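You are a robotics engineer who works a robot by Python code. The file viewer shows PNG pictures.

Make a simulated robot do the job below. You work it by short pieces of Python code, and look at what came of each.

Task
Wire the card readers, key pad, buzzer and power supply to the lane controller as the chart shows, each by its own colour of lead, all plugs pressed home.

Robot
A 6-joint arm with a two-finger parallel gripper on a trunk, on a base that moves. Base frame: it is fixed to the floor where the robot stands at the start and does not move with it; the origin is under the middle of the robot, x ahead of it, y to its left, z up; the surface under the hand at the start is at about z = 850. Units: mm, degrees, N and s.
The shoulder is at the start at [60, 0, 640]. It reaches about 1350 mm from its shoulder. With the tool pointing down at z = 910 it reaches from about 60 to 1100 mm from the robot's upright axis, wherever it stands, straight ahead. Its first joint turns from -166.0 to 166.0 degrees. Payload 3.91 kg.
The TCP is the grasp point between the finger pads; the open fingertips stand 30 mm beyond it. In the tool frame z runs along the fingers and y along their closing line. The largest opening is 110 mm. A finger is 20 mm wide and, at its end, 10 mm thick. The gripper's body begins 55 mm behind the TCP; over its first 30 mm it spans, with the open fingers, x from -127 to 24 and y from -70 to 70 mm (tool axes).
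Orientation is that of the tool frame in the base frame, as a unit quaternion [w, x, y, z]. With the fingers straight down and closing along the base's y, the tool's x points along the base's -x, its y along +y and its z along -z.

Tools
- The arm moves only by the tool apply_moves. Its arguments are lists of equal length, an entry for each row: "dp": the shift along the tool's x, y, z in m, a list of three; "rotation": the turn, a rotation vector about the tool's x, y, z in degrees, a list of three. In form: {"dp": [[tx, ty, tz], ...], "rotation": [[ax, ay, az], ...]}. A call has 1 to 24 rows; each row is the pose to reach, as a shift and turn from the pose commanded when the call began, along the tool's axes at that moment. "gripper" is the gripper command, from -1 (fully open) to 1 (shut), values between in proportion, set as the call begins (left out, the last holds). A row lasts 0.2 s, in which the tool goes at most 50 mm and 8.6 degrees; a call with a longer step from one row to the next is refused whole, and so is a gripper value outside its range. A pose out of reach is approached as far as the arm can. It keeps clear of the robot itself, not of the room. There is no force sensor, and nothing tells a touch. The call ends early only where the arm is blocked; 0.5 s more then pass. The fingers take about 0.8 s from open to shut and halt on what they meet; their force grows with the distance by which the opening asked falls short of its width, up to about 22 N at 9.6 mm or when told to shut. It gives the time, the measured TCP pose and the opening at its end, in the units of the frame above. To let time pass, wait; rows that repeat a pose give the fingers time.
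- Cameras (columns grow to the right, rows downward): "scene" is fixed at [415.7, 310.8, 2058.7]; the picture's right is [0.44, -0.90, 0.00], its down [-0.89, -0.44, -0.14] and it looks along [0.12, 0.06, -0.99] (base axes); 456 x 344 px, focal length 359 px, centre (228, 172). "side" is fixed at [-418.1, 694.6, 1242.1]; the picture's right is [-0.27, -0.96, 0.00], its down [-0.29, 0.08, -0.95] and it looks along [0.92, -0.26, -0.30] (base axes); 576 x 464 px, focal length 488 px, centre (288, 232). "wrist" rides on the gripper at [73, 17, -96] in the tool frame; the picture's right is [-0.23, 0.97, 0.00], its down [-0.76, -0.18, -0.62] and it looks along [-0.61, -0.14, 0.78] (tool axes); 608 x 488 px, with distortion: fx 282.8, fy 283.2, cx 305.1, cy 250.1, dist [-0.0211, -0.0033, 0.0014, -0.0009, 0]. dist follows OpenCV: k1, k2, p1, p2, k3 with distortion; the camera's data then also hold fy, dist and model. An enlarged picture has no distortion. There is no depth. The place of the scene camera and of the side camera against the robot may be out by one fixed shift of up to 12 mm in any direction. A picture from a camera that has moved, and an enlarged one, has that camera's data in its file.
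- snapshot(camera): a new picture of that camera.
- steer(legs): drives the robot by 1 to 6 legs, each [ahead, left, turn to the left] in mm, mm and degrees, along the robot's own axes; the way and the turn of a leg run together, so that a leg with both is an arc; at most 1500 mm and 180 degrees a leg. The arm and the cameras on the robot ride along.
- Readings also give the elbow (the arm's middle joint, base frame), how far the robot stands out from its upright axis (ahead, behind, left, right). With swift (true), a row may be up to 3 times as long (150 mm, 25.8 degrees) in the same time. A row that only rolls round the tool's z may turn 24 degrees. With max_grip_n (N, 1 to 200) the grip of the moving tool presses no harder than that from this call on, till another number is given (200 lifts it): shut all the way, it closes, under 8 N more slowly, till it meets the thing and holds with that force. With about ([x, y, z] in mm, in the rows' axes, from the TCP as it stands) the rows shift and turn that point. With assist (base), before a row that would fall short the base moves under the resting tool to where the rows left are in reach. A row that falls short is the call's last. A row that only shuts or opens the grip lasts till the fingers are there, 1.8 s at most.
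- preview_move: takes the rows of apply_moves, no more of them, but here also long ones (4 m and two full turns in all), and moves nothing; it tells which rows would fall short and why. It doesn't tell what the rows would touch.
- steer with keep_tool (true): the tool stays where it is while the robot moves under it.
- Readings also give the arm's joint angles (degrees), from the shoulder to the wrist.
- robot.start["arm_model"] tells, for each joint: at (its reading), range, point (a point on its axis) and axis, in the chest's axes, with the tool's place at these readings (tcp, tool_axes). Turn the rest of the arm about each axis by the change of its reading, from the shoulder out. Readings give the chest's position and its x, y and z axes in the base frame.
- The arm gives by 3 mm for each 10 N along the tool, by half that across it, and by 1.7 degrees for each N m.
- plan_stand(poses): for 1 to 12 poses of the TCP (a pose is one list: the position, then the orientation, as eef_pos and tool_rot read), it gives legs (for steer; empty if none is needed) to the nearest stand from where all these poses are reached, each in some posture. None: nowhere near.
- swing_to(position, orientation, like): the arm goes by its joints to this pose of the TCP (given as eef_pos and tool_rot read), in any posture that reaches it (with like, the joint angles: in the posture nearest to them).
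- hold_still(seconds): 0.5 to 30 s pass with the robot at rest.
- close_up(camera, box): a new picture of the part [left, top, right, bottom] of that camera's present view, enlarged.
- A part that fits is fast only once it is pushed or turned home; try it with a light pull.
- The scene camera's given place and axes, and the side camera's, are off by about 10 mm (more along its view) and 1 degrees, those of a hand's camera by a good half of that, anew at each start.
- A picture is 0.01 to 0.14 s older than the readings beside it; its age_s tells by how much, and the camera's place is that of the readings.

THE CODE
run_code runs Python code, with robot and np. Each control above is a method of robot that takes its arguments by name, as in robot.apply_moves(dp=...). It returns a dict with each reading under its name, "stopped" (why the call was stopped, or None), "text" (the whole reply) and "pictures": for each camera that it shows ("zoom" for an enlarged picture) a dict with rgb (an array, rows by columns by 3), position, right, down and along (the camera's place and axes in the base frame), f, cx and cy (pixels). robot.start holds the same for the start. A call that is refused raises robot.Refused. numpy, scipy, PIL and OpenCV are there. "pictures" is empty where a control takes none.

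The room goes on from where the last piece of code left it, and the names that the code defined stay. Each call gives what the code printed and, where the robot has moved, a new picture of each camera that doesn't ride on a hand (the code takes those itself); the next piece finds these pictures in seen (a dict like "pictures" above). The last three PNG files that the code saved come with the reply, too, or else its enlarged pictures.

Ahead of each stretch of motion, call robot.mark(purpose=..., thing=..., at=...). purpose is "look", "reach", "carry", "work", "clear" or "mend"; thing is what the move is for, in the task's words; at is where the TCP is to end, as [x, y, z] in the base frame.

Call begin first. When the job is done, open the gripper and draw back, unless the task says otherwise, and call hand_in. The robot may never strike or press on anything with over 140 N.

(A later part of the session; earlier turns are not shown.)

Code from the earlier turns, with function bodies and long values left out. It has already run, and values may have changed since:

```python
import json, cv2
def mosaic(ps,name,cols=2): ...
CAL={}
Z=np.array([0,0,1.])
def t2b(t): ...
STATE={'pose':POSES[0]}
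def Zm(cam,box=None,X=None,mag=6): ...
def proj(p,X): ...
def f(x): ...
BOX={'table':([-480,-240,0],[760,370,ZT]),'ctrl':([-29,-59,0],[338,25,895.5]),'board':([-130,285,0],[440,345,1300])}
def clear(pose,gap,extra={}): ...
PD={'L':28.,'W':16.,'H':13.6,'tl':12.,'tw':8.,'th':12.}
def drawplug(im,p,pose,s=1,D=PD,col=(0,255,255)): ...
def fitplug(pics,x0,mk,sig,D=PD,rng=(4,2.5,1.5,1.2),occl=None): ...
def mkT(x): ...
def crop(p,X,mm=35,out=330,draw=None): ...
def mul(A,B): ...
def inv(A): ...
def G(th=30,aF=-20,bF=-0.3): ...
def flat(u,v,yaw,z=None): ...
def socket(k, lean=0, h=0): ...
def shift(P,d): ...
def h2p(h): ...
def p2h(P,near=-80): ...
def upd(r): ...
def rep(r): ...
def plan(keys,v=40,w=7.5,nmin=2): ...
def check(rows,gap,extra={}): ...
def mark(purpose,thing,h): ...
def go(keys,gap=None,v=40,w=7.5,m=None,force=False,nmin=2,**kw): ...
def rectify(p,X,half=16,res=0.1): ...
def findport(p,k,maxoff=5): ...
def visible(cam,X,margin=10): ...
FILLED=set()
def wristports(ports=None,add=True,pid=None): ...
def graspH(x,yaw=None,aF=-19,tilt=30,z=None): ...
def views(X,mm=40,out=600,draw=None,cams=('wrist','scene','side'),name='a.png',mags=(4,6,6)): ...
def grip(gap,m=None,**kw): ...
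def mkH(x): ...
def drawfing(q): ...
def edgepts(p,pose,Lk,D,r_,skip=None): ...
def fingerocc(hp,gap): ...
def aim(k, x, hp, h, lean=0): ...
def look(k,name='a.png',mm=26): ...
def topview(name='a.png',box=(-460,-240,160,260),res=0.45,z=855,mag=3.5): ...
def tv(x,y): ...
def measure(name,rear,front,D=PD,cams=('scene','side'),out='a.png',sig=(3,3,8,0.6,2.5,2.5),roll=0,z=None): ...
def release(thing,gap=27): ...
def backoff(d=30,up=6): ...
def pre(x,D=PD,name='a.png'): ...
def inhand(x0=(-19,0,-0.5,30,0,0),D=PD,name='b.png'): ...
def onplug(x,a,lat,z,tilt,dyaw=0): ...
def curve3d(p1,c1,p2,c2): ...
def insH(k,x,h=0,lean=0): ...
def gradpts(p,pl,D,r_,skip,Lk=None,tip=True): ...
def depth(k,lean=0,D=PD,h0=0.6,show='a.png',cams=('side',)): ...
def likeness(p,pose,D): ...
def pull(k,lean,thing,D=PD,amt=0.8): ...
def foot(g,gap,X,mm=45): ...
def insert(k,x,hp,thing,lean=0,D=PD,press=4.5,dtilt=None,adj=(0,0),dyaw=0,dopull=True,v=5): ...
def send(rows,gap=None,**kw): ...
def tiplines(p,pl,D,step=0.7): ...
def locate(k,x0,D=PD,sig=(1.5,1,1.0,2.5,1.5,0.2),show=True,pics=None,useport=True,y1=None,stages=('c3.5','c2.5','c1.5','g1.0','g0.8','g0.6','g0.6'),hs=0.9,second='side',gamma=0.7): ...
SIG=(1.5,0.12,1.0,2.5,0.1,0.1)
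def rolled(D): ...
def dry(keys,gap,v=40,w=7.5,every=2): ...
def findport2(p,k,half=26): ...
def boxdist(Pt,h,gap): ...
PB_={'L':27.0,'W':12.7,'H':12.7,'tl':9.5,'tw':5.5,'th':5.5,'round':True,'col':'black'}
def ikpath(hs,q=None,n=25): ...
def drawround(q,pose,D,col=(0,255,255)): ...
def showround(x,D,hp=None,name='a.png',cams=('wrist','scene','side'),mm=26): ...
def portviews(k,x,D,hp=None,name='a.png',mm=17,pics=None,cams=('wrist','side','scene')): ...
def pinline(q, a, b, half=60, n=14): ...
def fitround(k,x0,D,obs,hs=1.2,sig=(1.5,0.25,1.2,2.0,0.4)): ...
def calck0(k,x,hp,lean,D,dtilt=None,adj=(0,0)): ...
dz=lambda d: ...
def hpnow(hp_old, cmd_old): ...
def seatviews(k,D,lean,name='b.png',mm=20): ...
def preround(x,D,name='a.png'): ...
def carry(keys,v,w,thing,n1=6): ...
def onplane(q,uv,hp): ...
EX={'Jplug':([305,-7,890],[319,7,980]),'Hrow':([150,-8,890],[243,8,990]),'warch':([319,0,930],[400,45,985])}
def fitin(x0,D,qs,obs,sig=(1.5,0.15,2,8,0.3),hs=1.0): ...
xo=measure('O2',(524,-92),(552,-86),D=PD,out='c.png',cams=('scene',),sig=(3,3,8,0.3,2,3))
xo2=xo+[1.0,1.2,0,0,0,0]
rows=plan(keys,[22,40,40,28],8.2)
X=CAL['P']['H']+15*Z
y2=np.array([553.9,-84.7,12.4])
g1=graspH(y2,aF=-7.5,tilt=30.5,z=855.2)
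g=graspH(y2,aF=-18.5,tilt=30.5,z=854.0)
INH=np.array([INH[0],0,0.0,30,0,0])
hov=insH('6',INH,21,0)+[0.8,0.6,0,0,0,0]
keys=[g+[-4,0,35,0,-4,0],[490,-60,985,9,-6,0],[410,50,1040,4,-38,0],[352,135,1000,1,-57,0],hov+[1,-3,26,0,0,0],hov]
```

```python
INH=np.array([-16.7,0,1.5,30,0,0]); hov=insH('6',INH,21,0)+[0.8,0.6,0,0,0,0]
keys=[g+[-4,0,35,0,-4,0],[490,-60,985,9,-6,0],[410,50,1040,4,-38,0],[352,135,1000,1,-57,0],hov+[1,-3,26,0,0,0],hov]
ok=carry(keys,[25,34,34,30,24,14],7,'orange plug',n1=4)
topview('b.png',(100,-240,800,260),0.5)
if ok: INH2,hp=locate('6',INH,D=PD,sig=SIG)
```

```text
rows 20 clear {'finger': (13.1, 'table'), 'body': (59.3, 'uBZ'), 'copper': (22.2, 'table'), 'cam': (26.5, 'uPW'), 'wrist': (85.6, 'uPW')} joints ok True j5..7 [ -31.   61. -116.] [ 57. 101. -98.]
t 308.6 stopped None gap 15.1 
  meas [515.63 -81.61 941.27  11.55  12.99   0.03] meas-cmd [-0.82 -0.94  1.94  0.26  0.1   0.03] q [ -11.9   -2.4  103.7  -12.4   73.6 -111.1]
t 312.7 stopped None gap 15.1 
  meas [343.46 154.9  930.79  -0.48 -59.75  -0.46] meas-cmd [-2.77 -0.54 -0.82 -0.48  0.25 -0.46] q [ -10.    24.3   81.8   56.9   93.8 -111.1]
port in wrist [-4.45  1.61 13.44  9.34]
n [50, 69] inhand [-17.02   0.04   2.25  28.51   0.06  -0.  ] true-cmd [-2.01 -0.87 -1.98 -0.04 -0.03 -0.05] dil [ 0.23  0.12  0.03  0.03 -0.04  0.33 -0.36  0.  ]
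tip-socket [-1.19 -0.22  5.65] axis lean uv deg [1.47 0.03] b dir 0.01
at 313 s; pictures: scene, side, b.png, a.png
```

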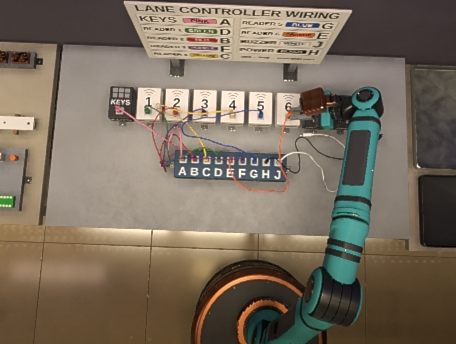

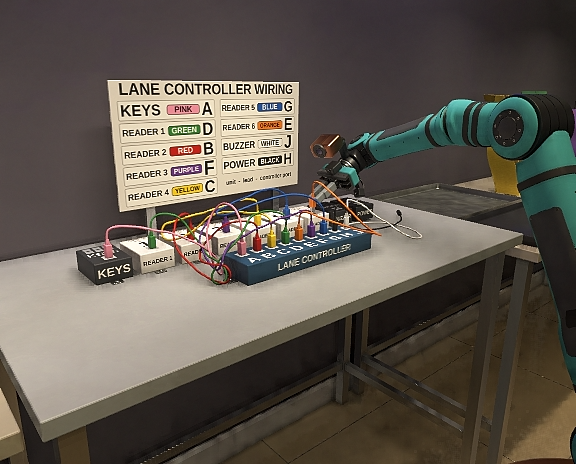

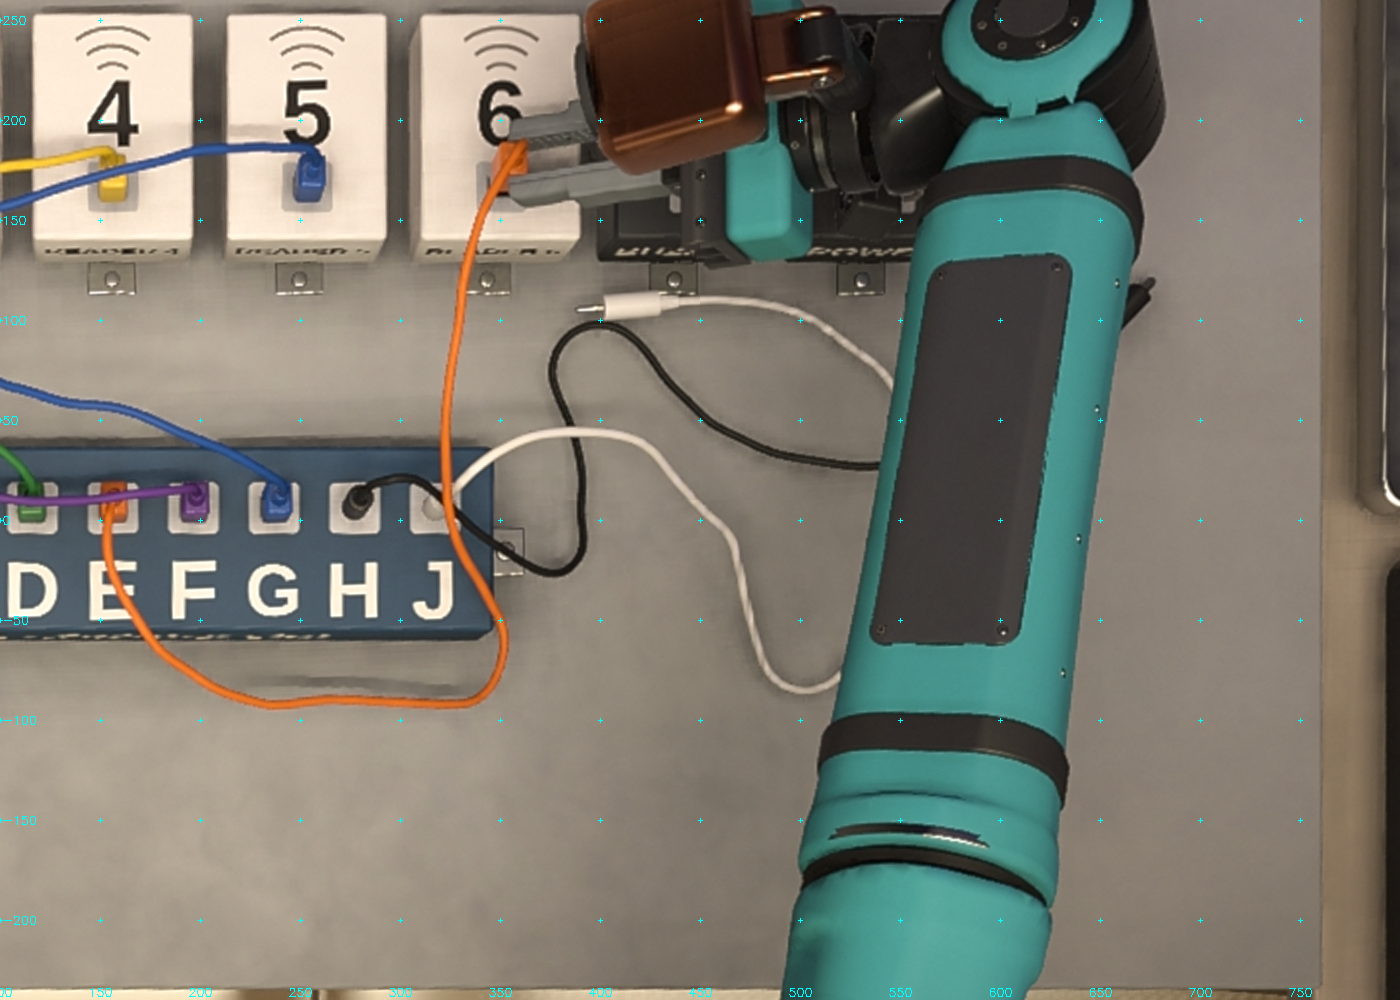

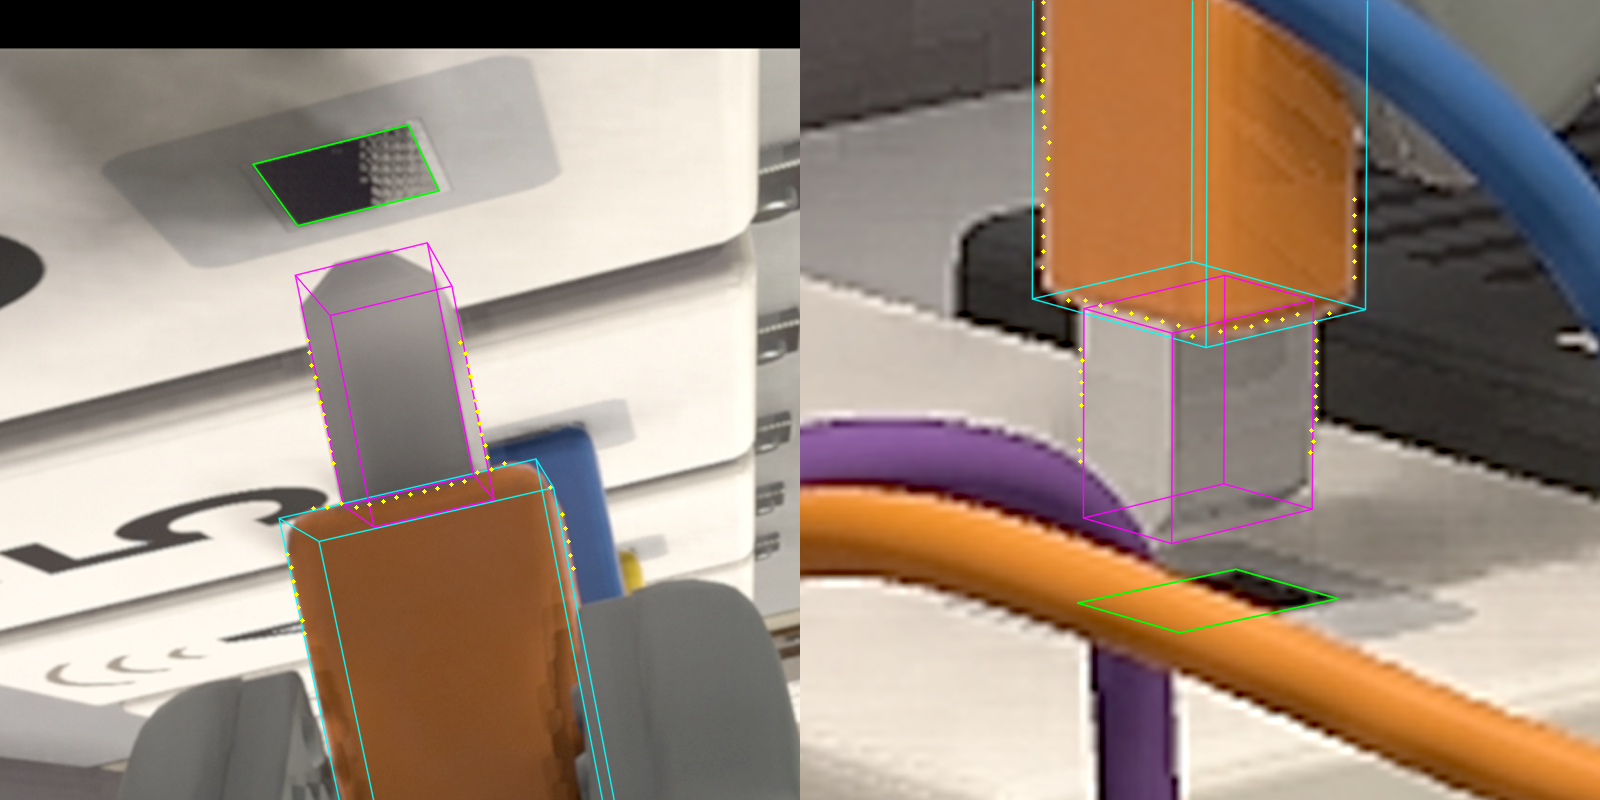

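```python
d=insert('6',INH2,hp,'orange plug into reader 6',lean=0,D=PD,dtilt=-0.3,press=5,dopull=False); print(d)
```

```text
dtilt -0.3 k0 [347.58 155.66 912.94   0.   -60.3    0.  ]
rows 7 clear {'finger': (5.3, 'u6'), 'body': (35.2, 'uBZ'), 'copper': (126.5, 'board'), 'cam': (1.9, 'uPW'), 'wrist': (60.9, 'uPW')} joints ok True j5..7 [  57.   93. -114.] [  57.   94. -112.]
t 314.5 stopped None gap 15.1 
  meas [345.42 154.91 911.35  -0.57 -60.78  -0.69] meas-cmd [-2.15 -0.75  3.41 -0.57 -0.48 -0.69] q [  -9.7   25.    83.1   57.6   93.4 -112.9]
6 gap,du,dv,tilts [ 0.48  0.06 -0.02  0.6  -0.03  0.01] n [41]
[ 0.478  0.064 -0.016  0.602 -0.029  0.005]
at 314 s; pictures: scene, side, b.png
```

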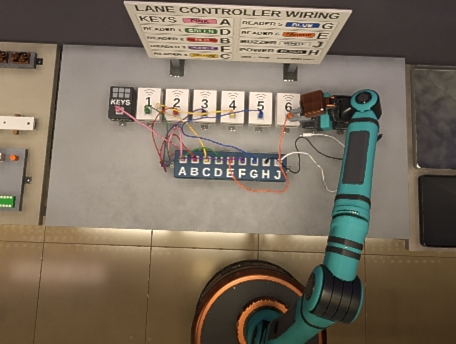

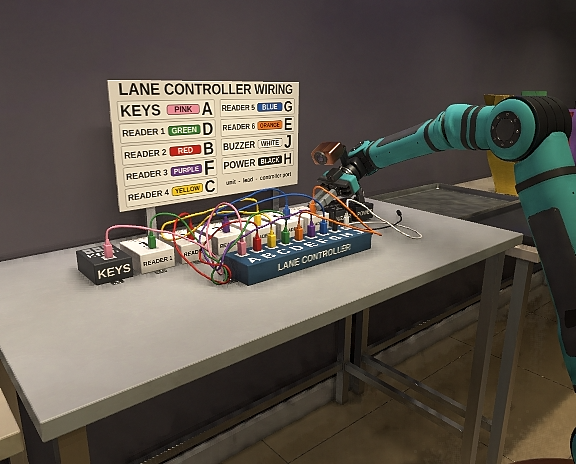

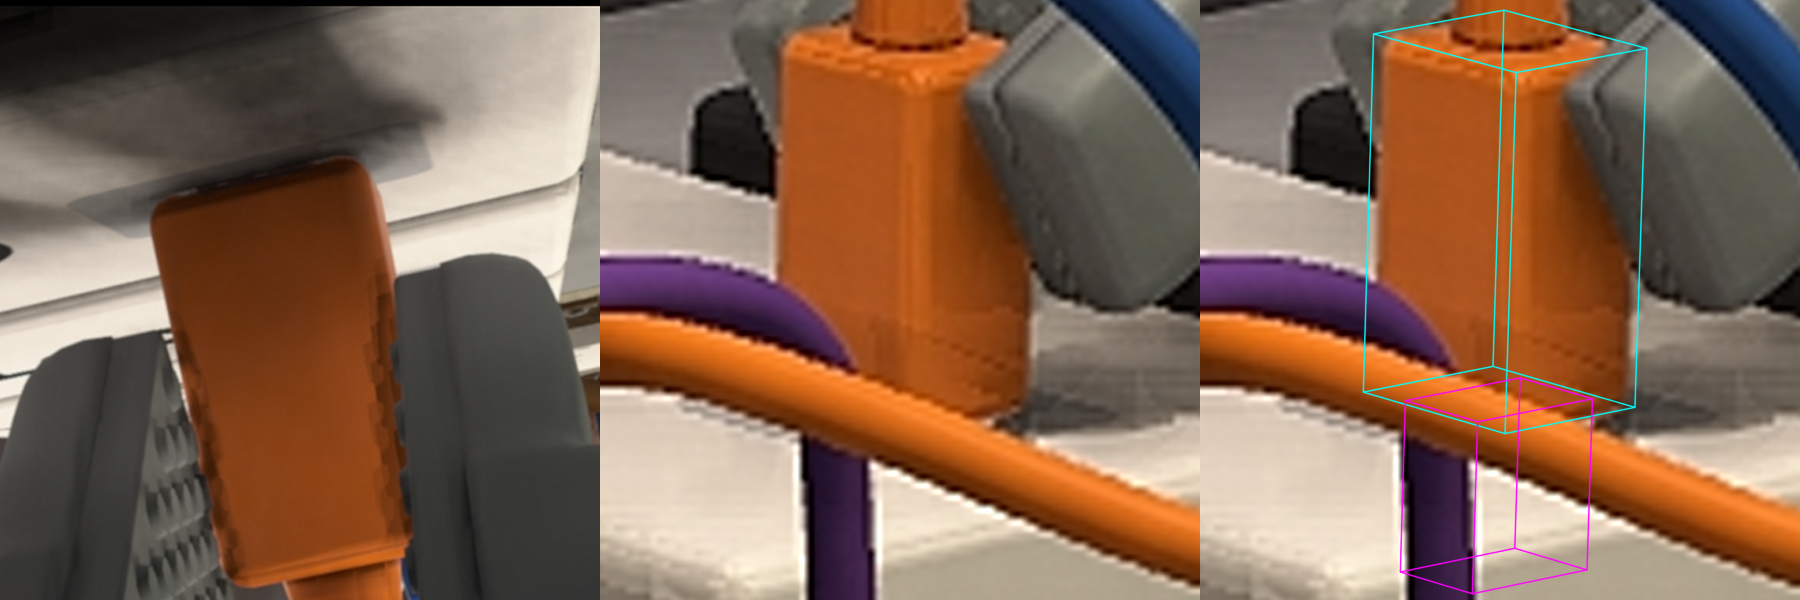

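```python
hpp=(STATE['cmd'][0]+np.array([0,0,3.5]),STATE['cmd'][1]); STATE['pose']=hpp
X=CAL['P']['6']; p=Zm('wrist',X=X,mag=6); q=crop(p,X,14,900); q['rgb']=(255*(q['rgb']/255.)**0.55).astype(np.uint8); STATE['pose']=STATE['cmd']
qs=[q]
for k in ('6','5'):
    X=CAL['P'][k]+18*Z; q=crop(Zm('side',X=X),X,26,900); drawplug(q['rgb'],q,socket(k,0,0),D=PD); qs.append(q)
mosaic(qs[:1],'a.png',1); mosaic(qs[1:],'b.png',2)
```

```text
at 314 s; pictures: a.png, b.png
```

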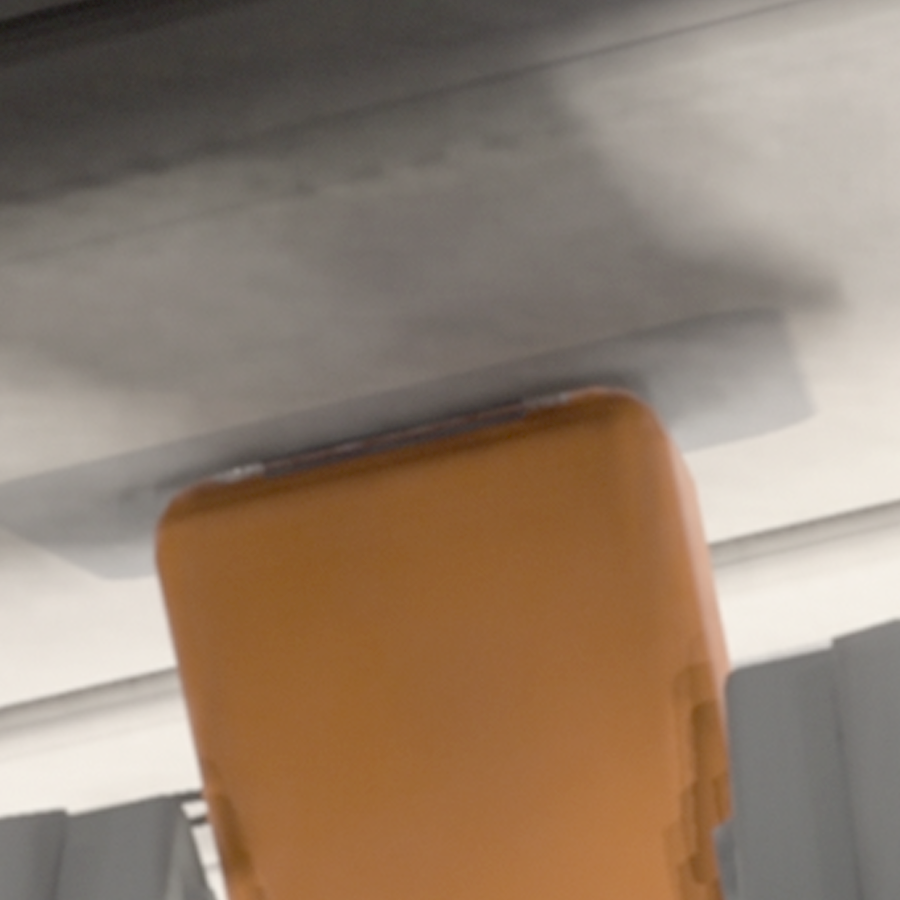

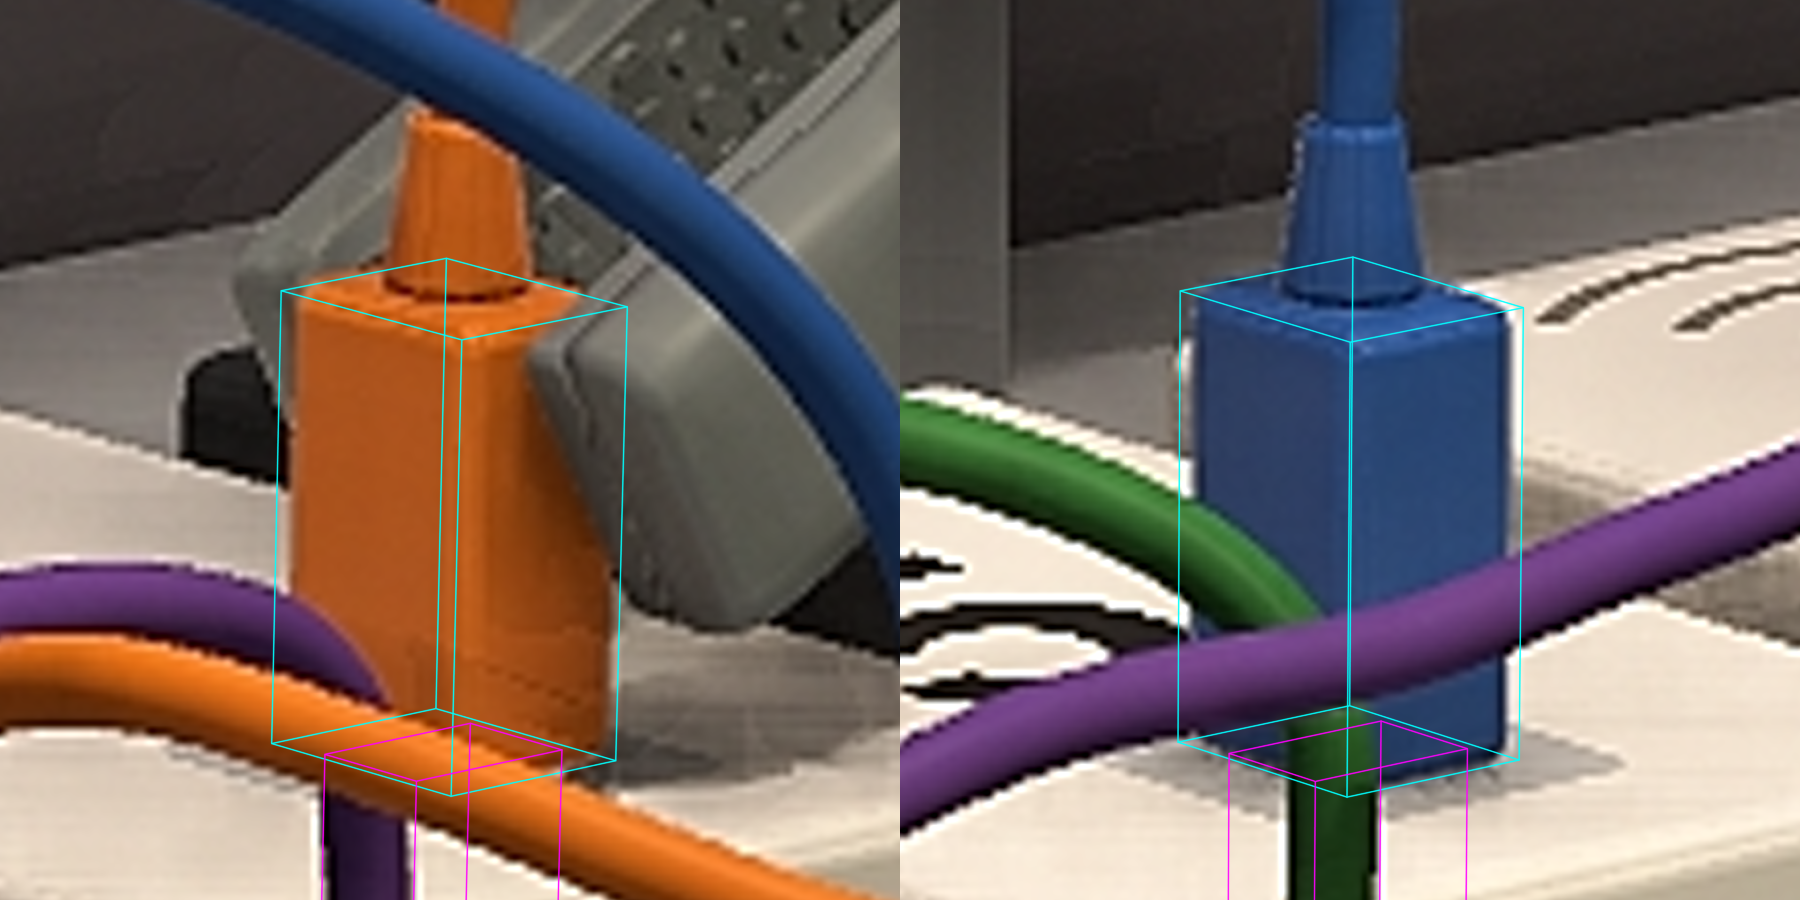

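```python
d=pull('6',0,'orange plug',PD,amt=1.4); print(d)
topview('b.png',(340,-120,760,200),0.3)
```

```text
rows 4 clear {'finger': (6.4, 'u6'), 'body': (36.4, 'uBZ'), 'copper': (126.5, 'board'), 'cam': (3.1, 'uPW'), 'wrist': (62.1, 'uPW')} joints ok True j5..7 [  57.   93. -114.] [  57.   94. -113.]
t 315.3 stopped None gap 15.1 
  meas [345.28 155.05 911.29  -1.03 -60.42  -1.21] meas-cmd [-2.29 -0.6  -3.05 -1.03 -0.12 -1.21] q [  -9.8   25.    83.    57.2   93.5 -112.6]
6 gap,du,dv,tilts [-0.06 -0.01 -0.   -0.19 -0.01  0.03] n [46]
[-0.059 -0.008 -0.001 -0.191 -0.012  0.029]
at 315 s; pictures: scene, side, a.png, b.png
```

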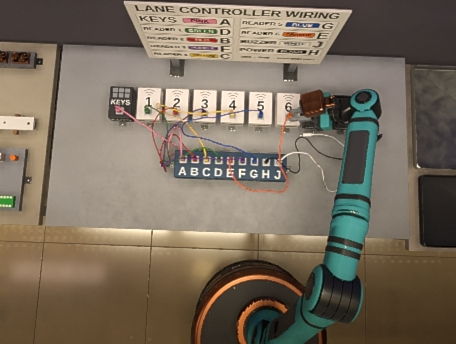

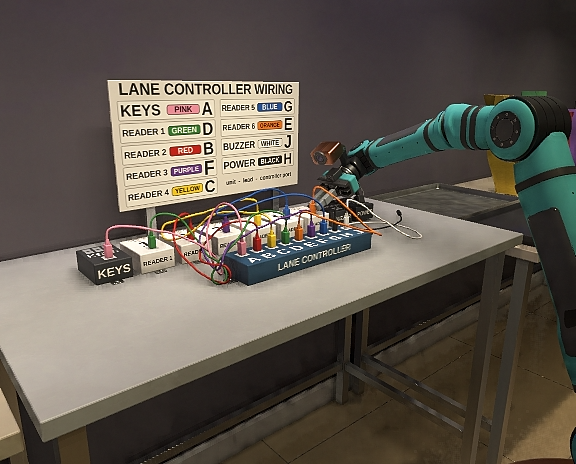

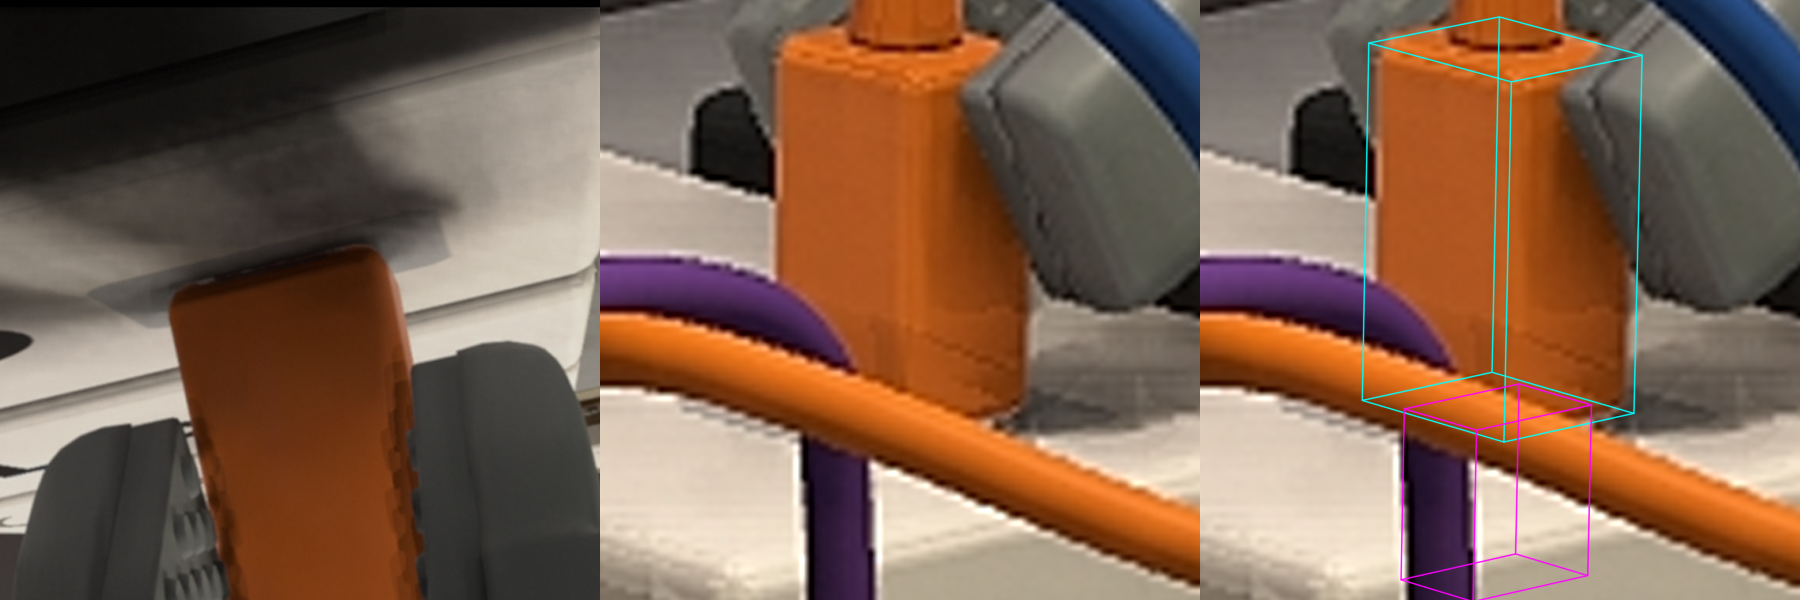

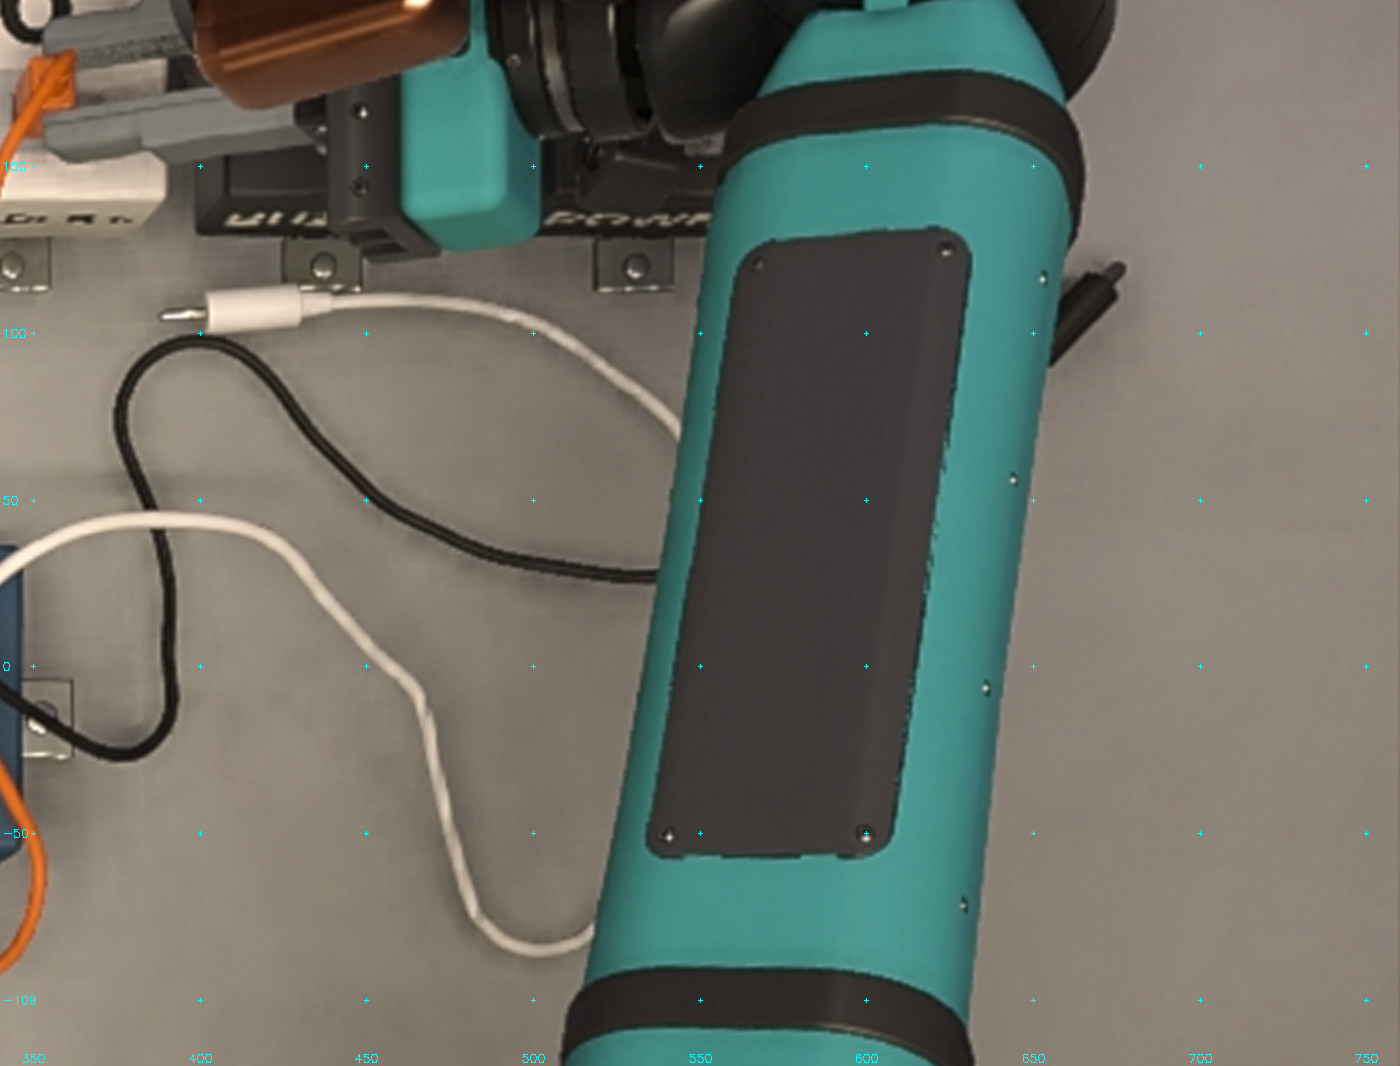

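```python
FILLED.add('6')
topview('a.png',(390,70,530,150),0.1,z=851.5,mag=6)
for k in ('uBZ','uPW','u6'): BOX[k][0][1]=129.5
EX2={'6plug':([336,147,890],[352,163,990]),'warch':([319,0,900],[430,50,985])}
pz=np.array([470,106.5,850.0,-182,0,-4])
keys=[backoff(30,12),[440,125,990,-50,-36,0],[468,98,955,-130,-6,-2],pz+[0,-3,55,8,0,0],pz+[0,0,22,0,0,0]]
dry(keys,14,[25,42,42,36,25],8.3); print(check(plan(keys,[25,42,42,36,25],8.3),14,EX2)); print(clear(h2p(pz),14))
```

```text
0 [357. 156. 924.   0. -60.   0.] [  -9.   25.   81.   57.   95. -113.] ('cam', (18.1, 'uPW'))
2 [397. 151. 961.  -6. -57.   0.] [  -6.   23.   80.   55.   93. -108.] ('finger', (58.5, 'uBZ'))
4 [417. 142. 977. -21. -50.   0.] [ -5.  17.  84.  51.  81. -98.] ('finger', (75.2, 'uBZ'))
6 [430. 133. 986. -35. -43.   0.] [ -6.  13.  87.  44.  71. -84.] ('finger', (85.2, 'uBZ'))
8 [440. 125. 990. -50. -36.   0.] [ -8.   9.  89.  33.  64. -67.] ('finger', (90.1, 'uBZ'))
10 [448. 118. 988. -65. -30.  -0.] [-11.   8.  90.  21.  60. -46.] ('finger', (90.1, 'uBZ'))
12 [455. 111. 984. -80. -23.  -0.] [-13.   8.  89.  10.  62. -25.] ('finger', (88.9, 'uBZ'))
14 [461. 105. 977. -95. -17.  -1.] [-14.   9.  87.   3.  67.  -6.] ('finger', (86.0, 'uBZ'))
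16 [ 465.  101.  968. -110.  -11.   -1.] [-15.  11.  85.  -1.  72.  10.] ('finger', (77.5, 'uBZ'))
18 [ 468.   98.  958. -126.   -7.   -2.] [-15.  13.  84.  -1.  76.  26.] ('finger', (67.0, 'uBZ'))
20 [ 469.   98.  947. -141.   -4.   -3.] [-15.  14.  83.  -1.  78.  42.] ('finger', (55.5, 'uBZ'))
22 [ 470.  100.  931. -157.   -1.   -3.] [-14.  15.  84.   1.  78.  57.] ('finger', (39.9, 'uBZ'))
24 [ 470.  103.  906. -173.   -0.   -4.] [-14.  15.  86.   1.  75.  73.] ('finger', (15.7, 'uBZ'))
26 [ 470.  106.  872. -182.   -0.   -4.] [-14.  16.  88.   1.  72.  82.] ('finger', (5.7, 'uBZ'))
rows 27 clear {'finger': (-0.3, '6plug'), 'body': (13.6, 'warch'), 'copper': (54.9, '6plug'), 'cam': (18.1, 'uPW'), 'wrist': (63.4, 'warch')} joints ok True j5..7 [  -1.   60. -113.] [57. 97. 82.]
False
{'finger': (-0.2, 'table'), 'body': (43.0, 'uPW'), 'copper': (37.9, 'uPW'), 'cam': (87.0, 'uBZ'), 'wrist': (123.5, 'uBZ')}
at 315 s; pictures: a.png
```

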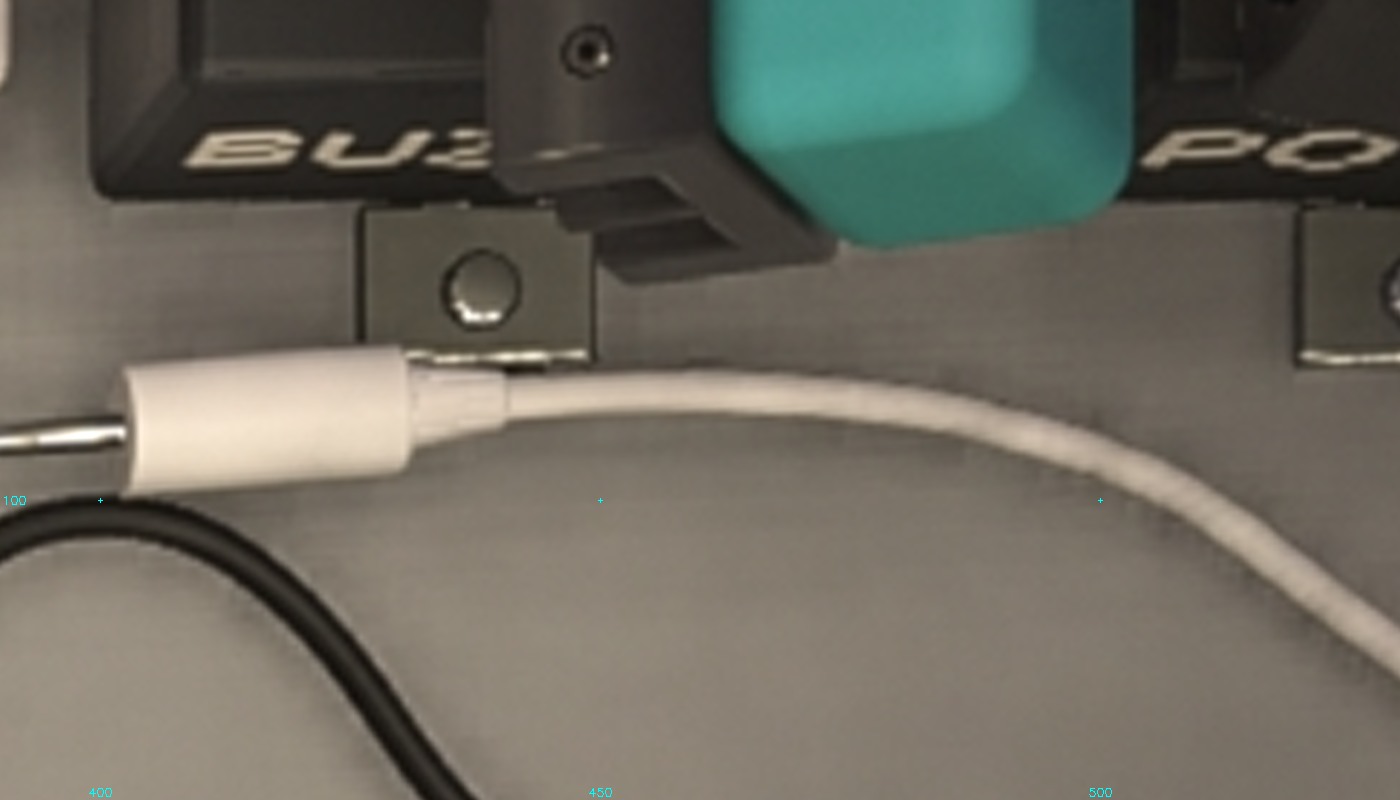

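```python
topview('a.png',[330,-80,760,260],0.4,z=853)
dry(keys,27,v=[25,42,42,36,25],w=8.3,every=1)
print(p2h(STATE['cmd'],-90),STATE['gap'])
```

```text
0 [357. 156. 924.   0. -60.   0.] [  -9.   25.   81.   57.   95. -113.] ('cam', (18.1, 'uPW'))
1 [375. 156. 942.  -0. -60.   0.] [  -8.   26.   79.   57.   97. -112.] ('cam', (35.9, 'uPW'))
2 [397. 151. 961.  -6. -57.   0.] [  -6.   23.   80.   55.   93. -108.] ('finger', (58.5, 'uBZ'))
3 [408. 147. 970. -13. -53.   0.] [  -6.   20.   82.   53.   87. -103.] ('finger', (68.1, 'uBZ'))
4 [417. 142. 977. -21. -50.   0.] [ -5.  17.  84.  51.  81. -98.] ('finger', (75.2, 'uBZ'))
5 [424. 137. 982. -28. -46.   0.] [ -6.  15.  86.  48.  76. -92.] ('finger', (80.8, 'uBZ'))
6 [430. 133. 986. -35. -43.   0.] [ -6.  13.  87.  44.  71. -84.] ('finger', (85.2, 'uBZ'))
7 [435. 129. 989. -43. -39.  -0.] [ -7.  11.  88.  39.  67. -76.] ('finger', (88.5, 'uBZ'))
8 [440. 125. 990. -50. -36.   0.] [ -8.   9.  89.  33.  64. -67.] ('finger', (90.1, 'uBZ'))
9 [444. 122. 990. -57. -33.  -0.] [ -9.   9.  90.  27.  61. -57.] ('finger', (90.2, 'uBZ'))
10 [448. 118. 988. -65. -30.  -0.] [-11.   8.  90.  21.  60. -46.] ('finger', (89.8, 'uBZ'))
11 [452. 115. 986. -72. -26.  -0.] [-12.   8.  89.  15.  61. -36.] ('finger', (89.2, 'uBZ'))
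12 [455. 111. 984. -80. -23.  -0.] [-13.   8.  89.  10.  62. -25.] ('finger', (88.6, 'uBZ'))
13 [458. 108. 980. -87. -20.  -1.] [-14.   9.  88.   6.  64. -15.] ('finger', (88.0, 'uBZ'))
14 [461. 105. 977. -95. -17.  -1.] [-14.   9.  87.   3.  67.  -6.] ('finger', (85.9, 'uBZ'))
15 [ 463.  103.  972. -102.  -14.   -1.] [-15.  10.  86.   1.  70.   2.] ('finger', (81.8, 'uBZ'))
16 [ 465.  101.  968. -110.  -11.   -1.] [-15.  11.  85.  -1.  72.  10.] ('finger', (77.3, 'uBZ'))
17 [ 466.   99.  963. -118.   -9.   -2.] [-15.  12.  84.  -1.  75.  18.] ('finger', (72.0, 'uBZ'))
18 [ 468.   98.  958. -126.   -7.   -2.] [-15.  13.  84.  -1.  76.  26.] ('finger', (66.6, 'uBZ'))
19 [ 468.   98.  953. -133.   -5.   -2.] [-15.  13.  83.  -1.  78.  34.] ('finger', (61.0, 'uBZ'))
20 [ 469.   98.  947. -141.   -4.   -3.] [-15.  14.  83.  -1.  78.  42.] ('finger', (54.9, 'uBZ'))
21 [ 469.   99.  940. -149.   -3.   -3.] [-15.  14.  83.   0.  78.  49.] ('finger', (47.8, 'uBZ'))
22 [ 470.  100.  931. -157.   -1.   -3.] [-14.  15.  84.   1.  78.  57.] ('finger', (39.3, 'uBZ'))
23 [ 470.  102.  921. -165.   -0.   -4.] [-14.  15.  85.   1.  77.  65.] ('finger', (28.5, 'uBZ'))
24 [ 470.  103.  906. -173.   -0.   -4.] [-14.  15.  86.   1.  75.  73.] ('finger', (13.9, 'uBZ'))
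25 [ 470.  106.  883. -180.   -0.   -4.] [-14.  16.  88.   1.  73.  80.] ('finger', (0.5, 'uBZ'))
26 [ 470.  106.  872. -182.   -0.   -4.] [-14.  16.  88.   1.  72.  82.] ('finger', (-0.8, 'uBZ'))
[347.575 155.656 914.339   0.    -60.3     0.   ] 15.1
at 315 s; pictures: a.png
```

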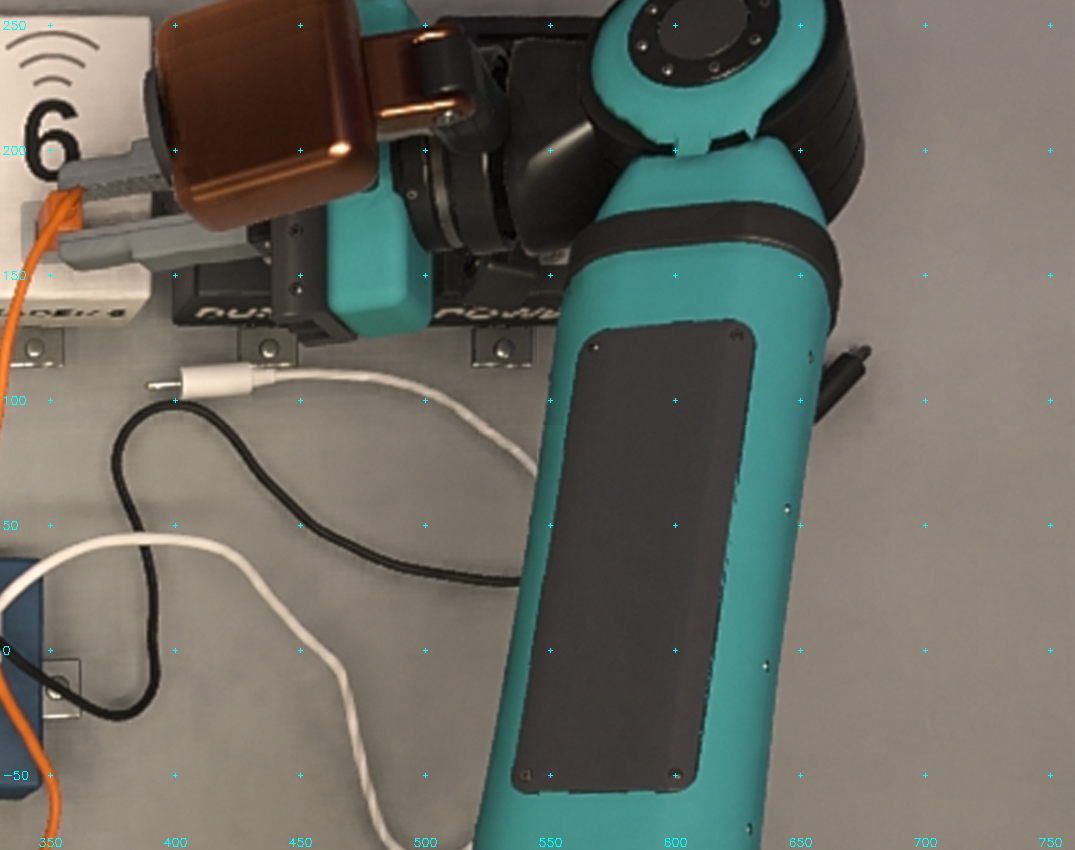

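```python
release('orange plug',27)
rows=plan(keys,[25,42,42,36,25],8.3)
print(check(rows[:4],27,EX2), check(rows[4:],14,EX2))
mark('clear','orange plug',p2h(rows[3],-90)); send(rows[:4])
mark('reach','white lead',keys[-1]); send(rows[4:],14)
STATE['pose']=STATE['cmd']
ps,qs=views(t2b([470,110,851]),mm=45,name=None)
for q in qs:
    for X in ([470,106.5,851],[460,106.5,851],[480,106.5,851]):
        uv=proj(q,t2b(X)); cv2.drawMarker(q['rgb'],tuple(np.round(uv).astype(int)),(0,255,0),cv2.MARKER_CROSS,9)
mosaic(qs,'a.png',3)
```

```text
t 315.9 stopped None gap 27.0 
  meas [348.13 156.38 914.87  -0.35 -60.16  -0.49] meas-cmd [ 0.55  0.73  0.53 -0.35  0.14 -0.49] q [  -9.7   24.8   82.8   57.1   93.4 -112.7]
rows 4 clear {'finger': (4.8, '6plug'), 'body': (43.7, 'warch'), 'copper': (54.9, '6plug'), 'cam': (18.1, 'uPW'), 'wrist': (77.1, 'uPW')} joints ok True j5..7 [  53.   87. -113.] [  57.   97. -103.]
rows 23 clear {'finger': (5.7, 'uBZ'), 'body': (13.6, 'warch'), 'copper': (59.8, 'uPW'), 'cam': (42.5, '6plug'), 'wrist': (63.4, 'warch')} joints ok True j5..7 [ -1.  60. -98.] [51. 81. 82.]
True True
t 317.4 stopped None gap 27.0 
  meas [407.5  144.95 971.48 -14.11 -53.32  -0.82] meas-cmd [-0.54 -1.6   1.32 -0.65  0.14 -0.82] q [  -5.9   19.5   82.3   53.1   87.2 -102.4]
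t 322.5 stopped None gap 14.0 
  meas [ 468.77  104.85  873.66 -182.33   -0.31   -3.66] meas-cmd [-1.23 -1.65  1.66 -0.33 -0.31  0.34] q [-14.7  15.5  88.5   0.2  72.1  82.5]
at 322 s; pictures: scene, side, a.png
```

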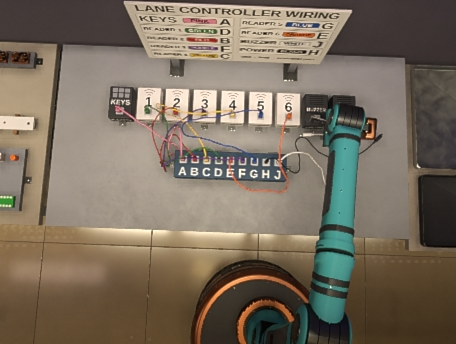

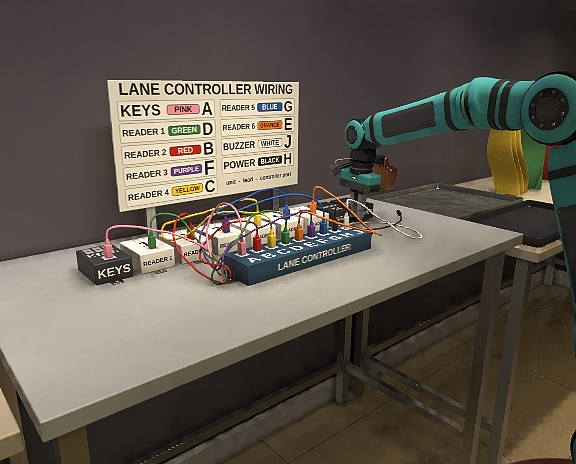

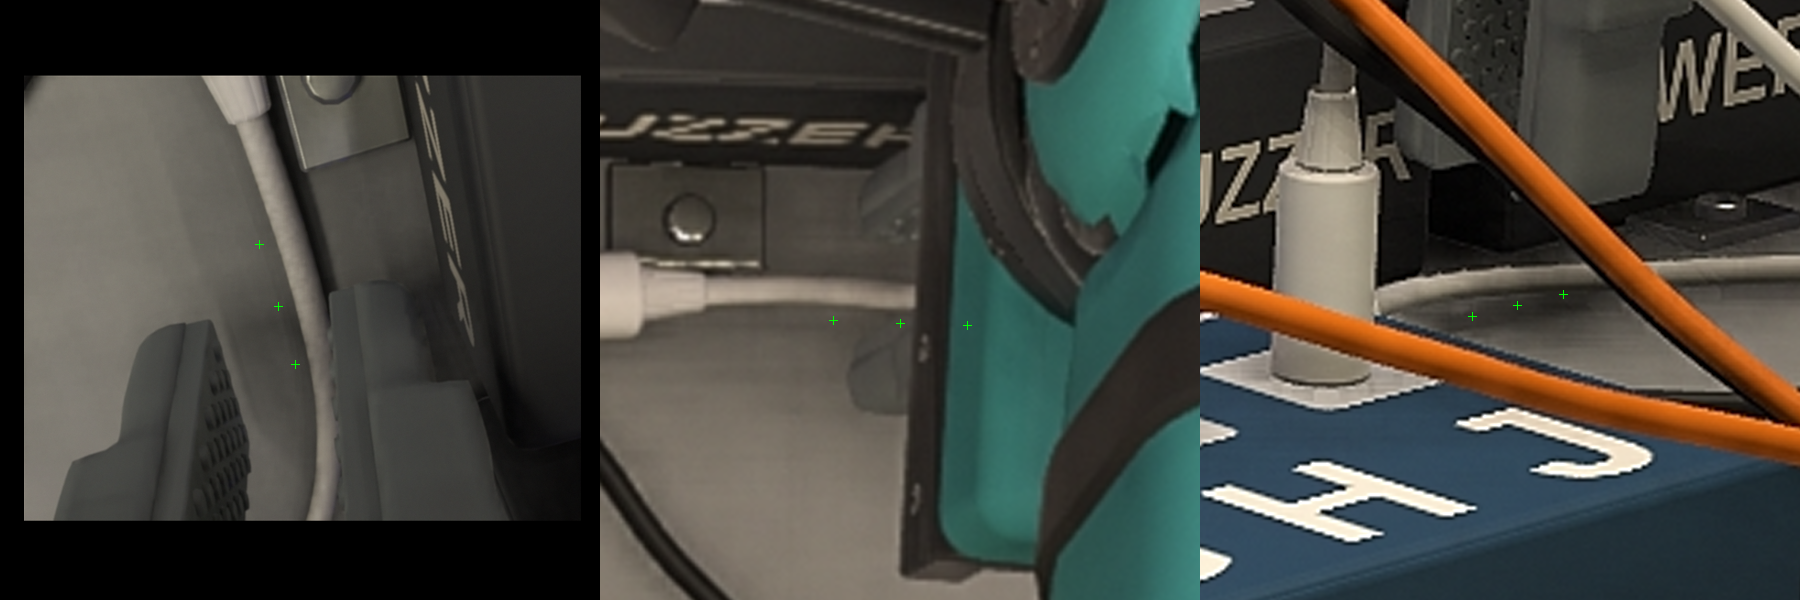

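```python
pz=np.array([470,109.3,849.6,-182,0,-4])
go([pz+[0,0,10,0,0,0],pz],v=[14,8],m=('reach','white lead'),force=True)
grip(0,max_grip_n=12)
STATE['pose']=STATE['cmd']
ps,qs=views(t2b([455,110,853]),mm=45,name='a.png',mags=(3,6,6))
```

```text
rows 4 clear {'finger': (-0.6, 'table'), 'body': (42.6, 'uPW'), 'copper': (37.4, 'uPW'), 'cam': (86.6, 'uBZ'), 'wrist': (122.3, 'uBZ')} joints ok True j5..7 [ 1. 70. 82.] [ 1. 71. 82.]
t 323.6 stopped None gap 14.0 
  meas [ 468.28  109.43  852.56 -182.18   -0.38   -3.56] meas-cmd [-1.72  0.13  2.96 -0.18 -0.38  0.44] q [-14.7  16.2  89.8   0.2  70.1  82.4]
t 324.8 stopped None gap 3.9 
  meas [ 468.42  109.17  852.27 -182.24   -0.34   -3.82] meas-cmd [-1.58 -0.13  2.67 -0.24 -0.34  0.18] q [-14.7  16.1  90.    0.2  69.8  82.3]
at 325 s; pictures: scene, side, a.png
```

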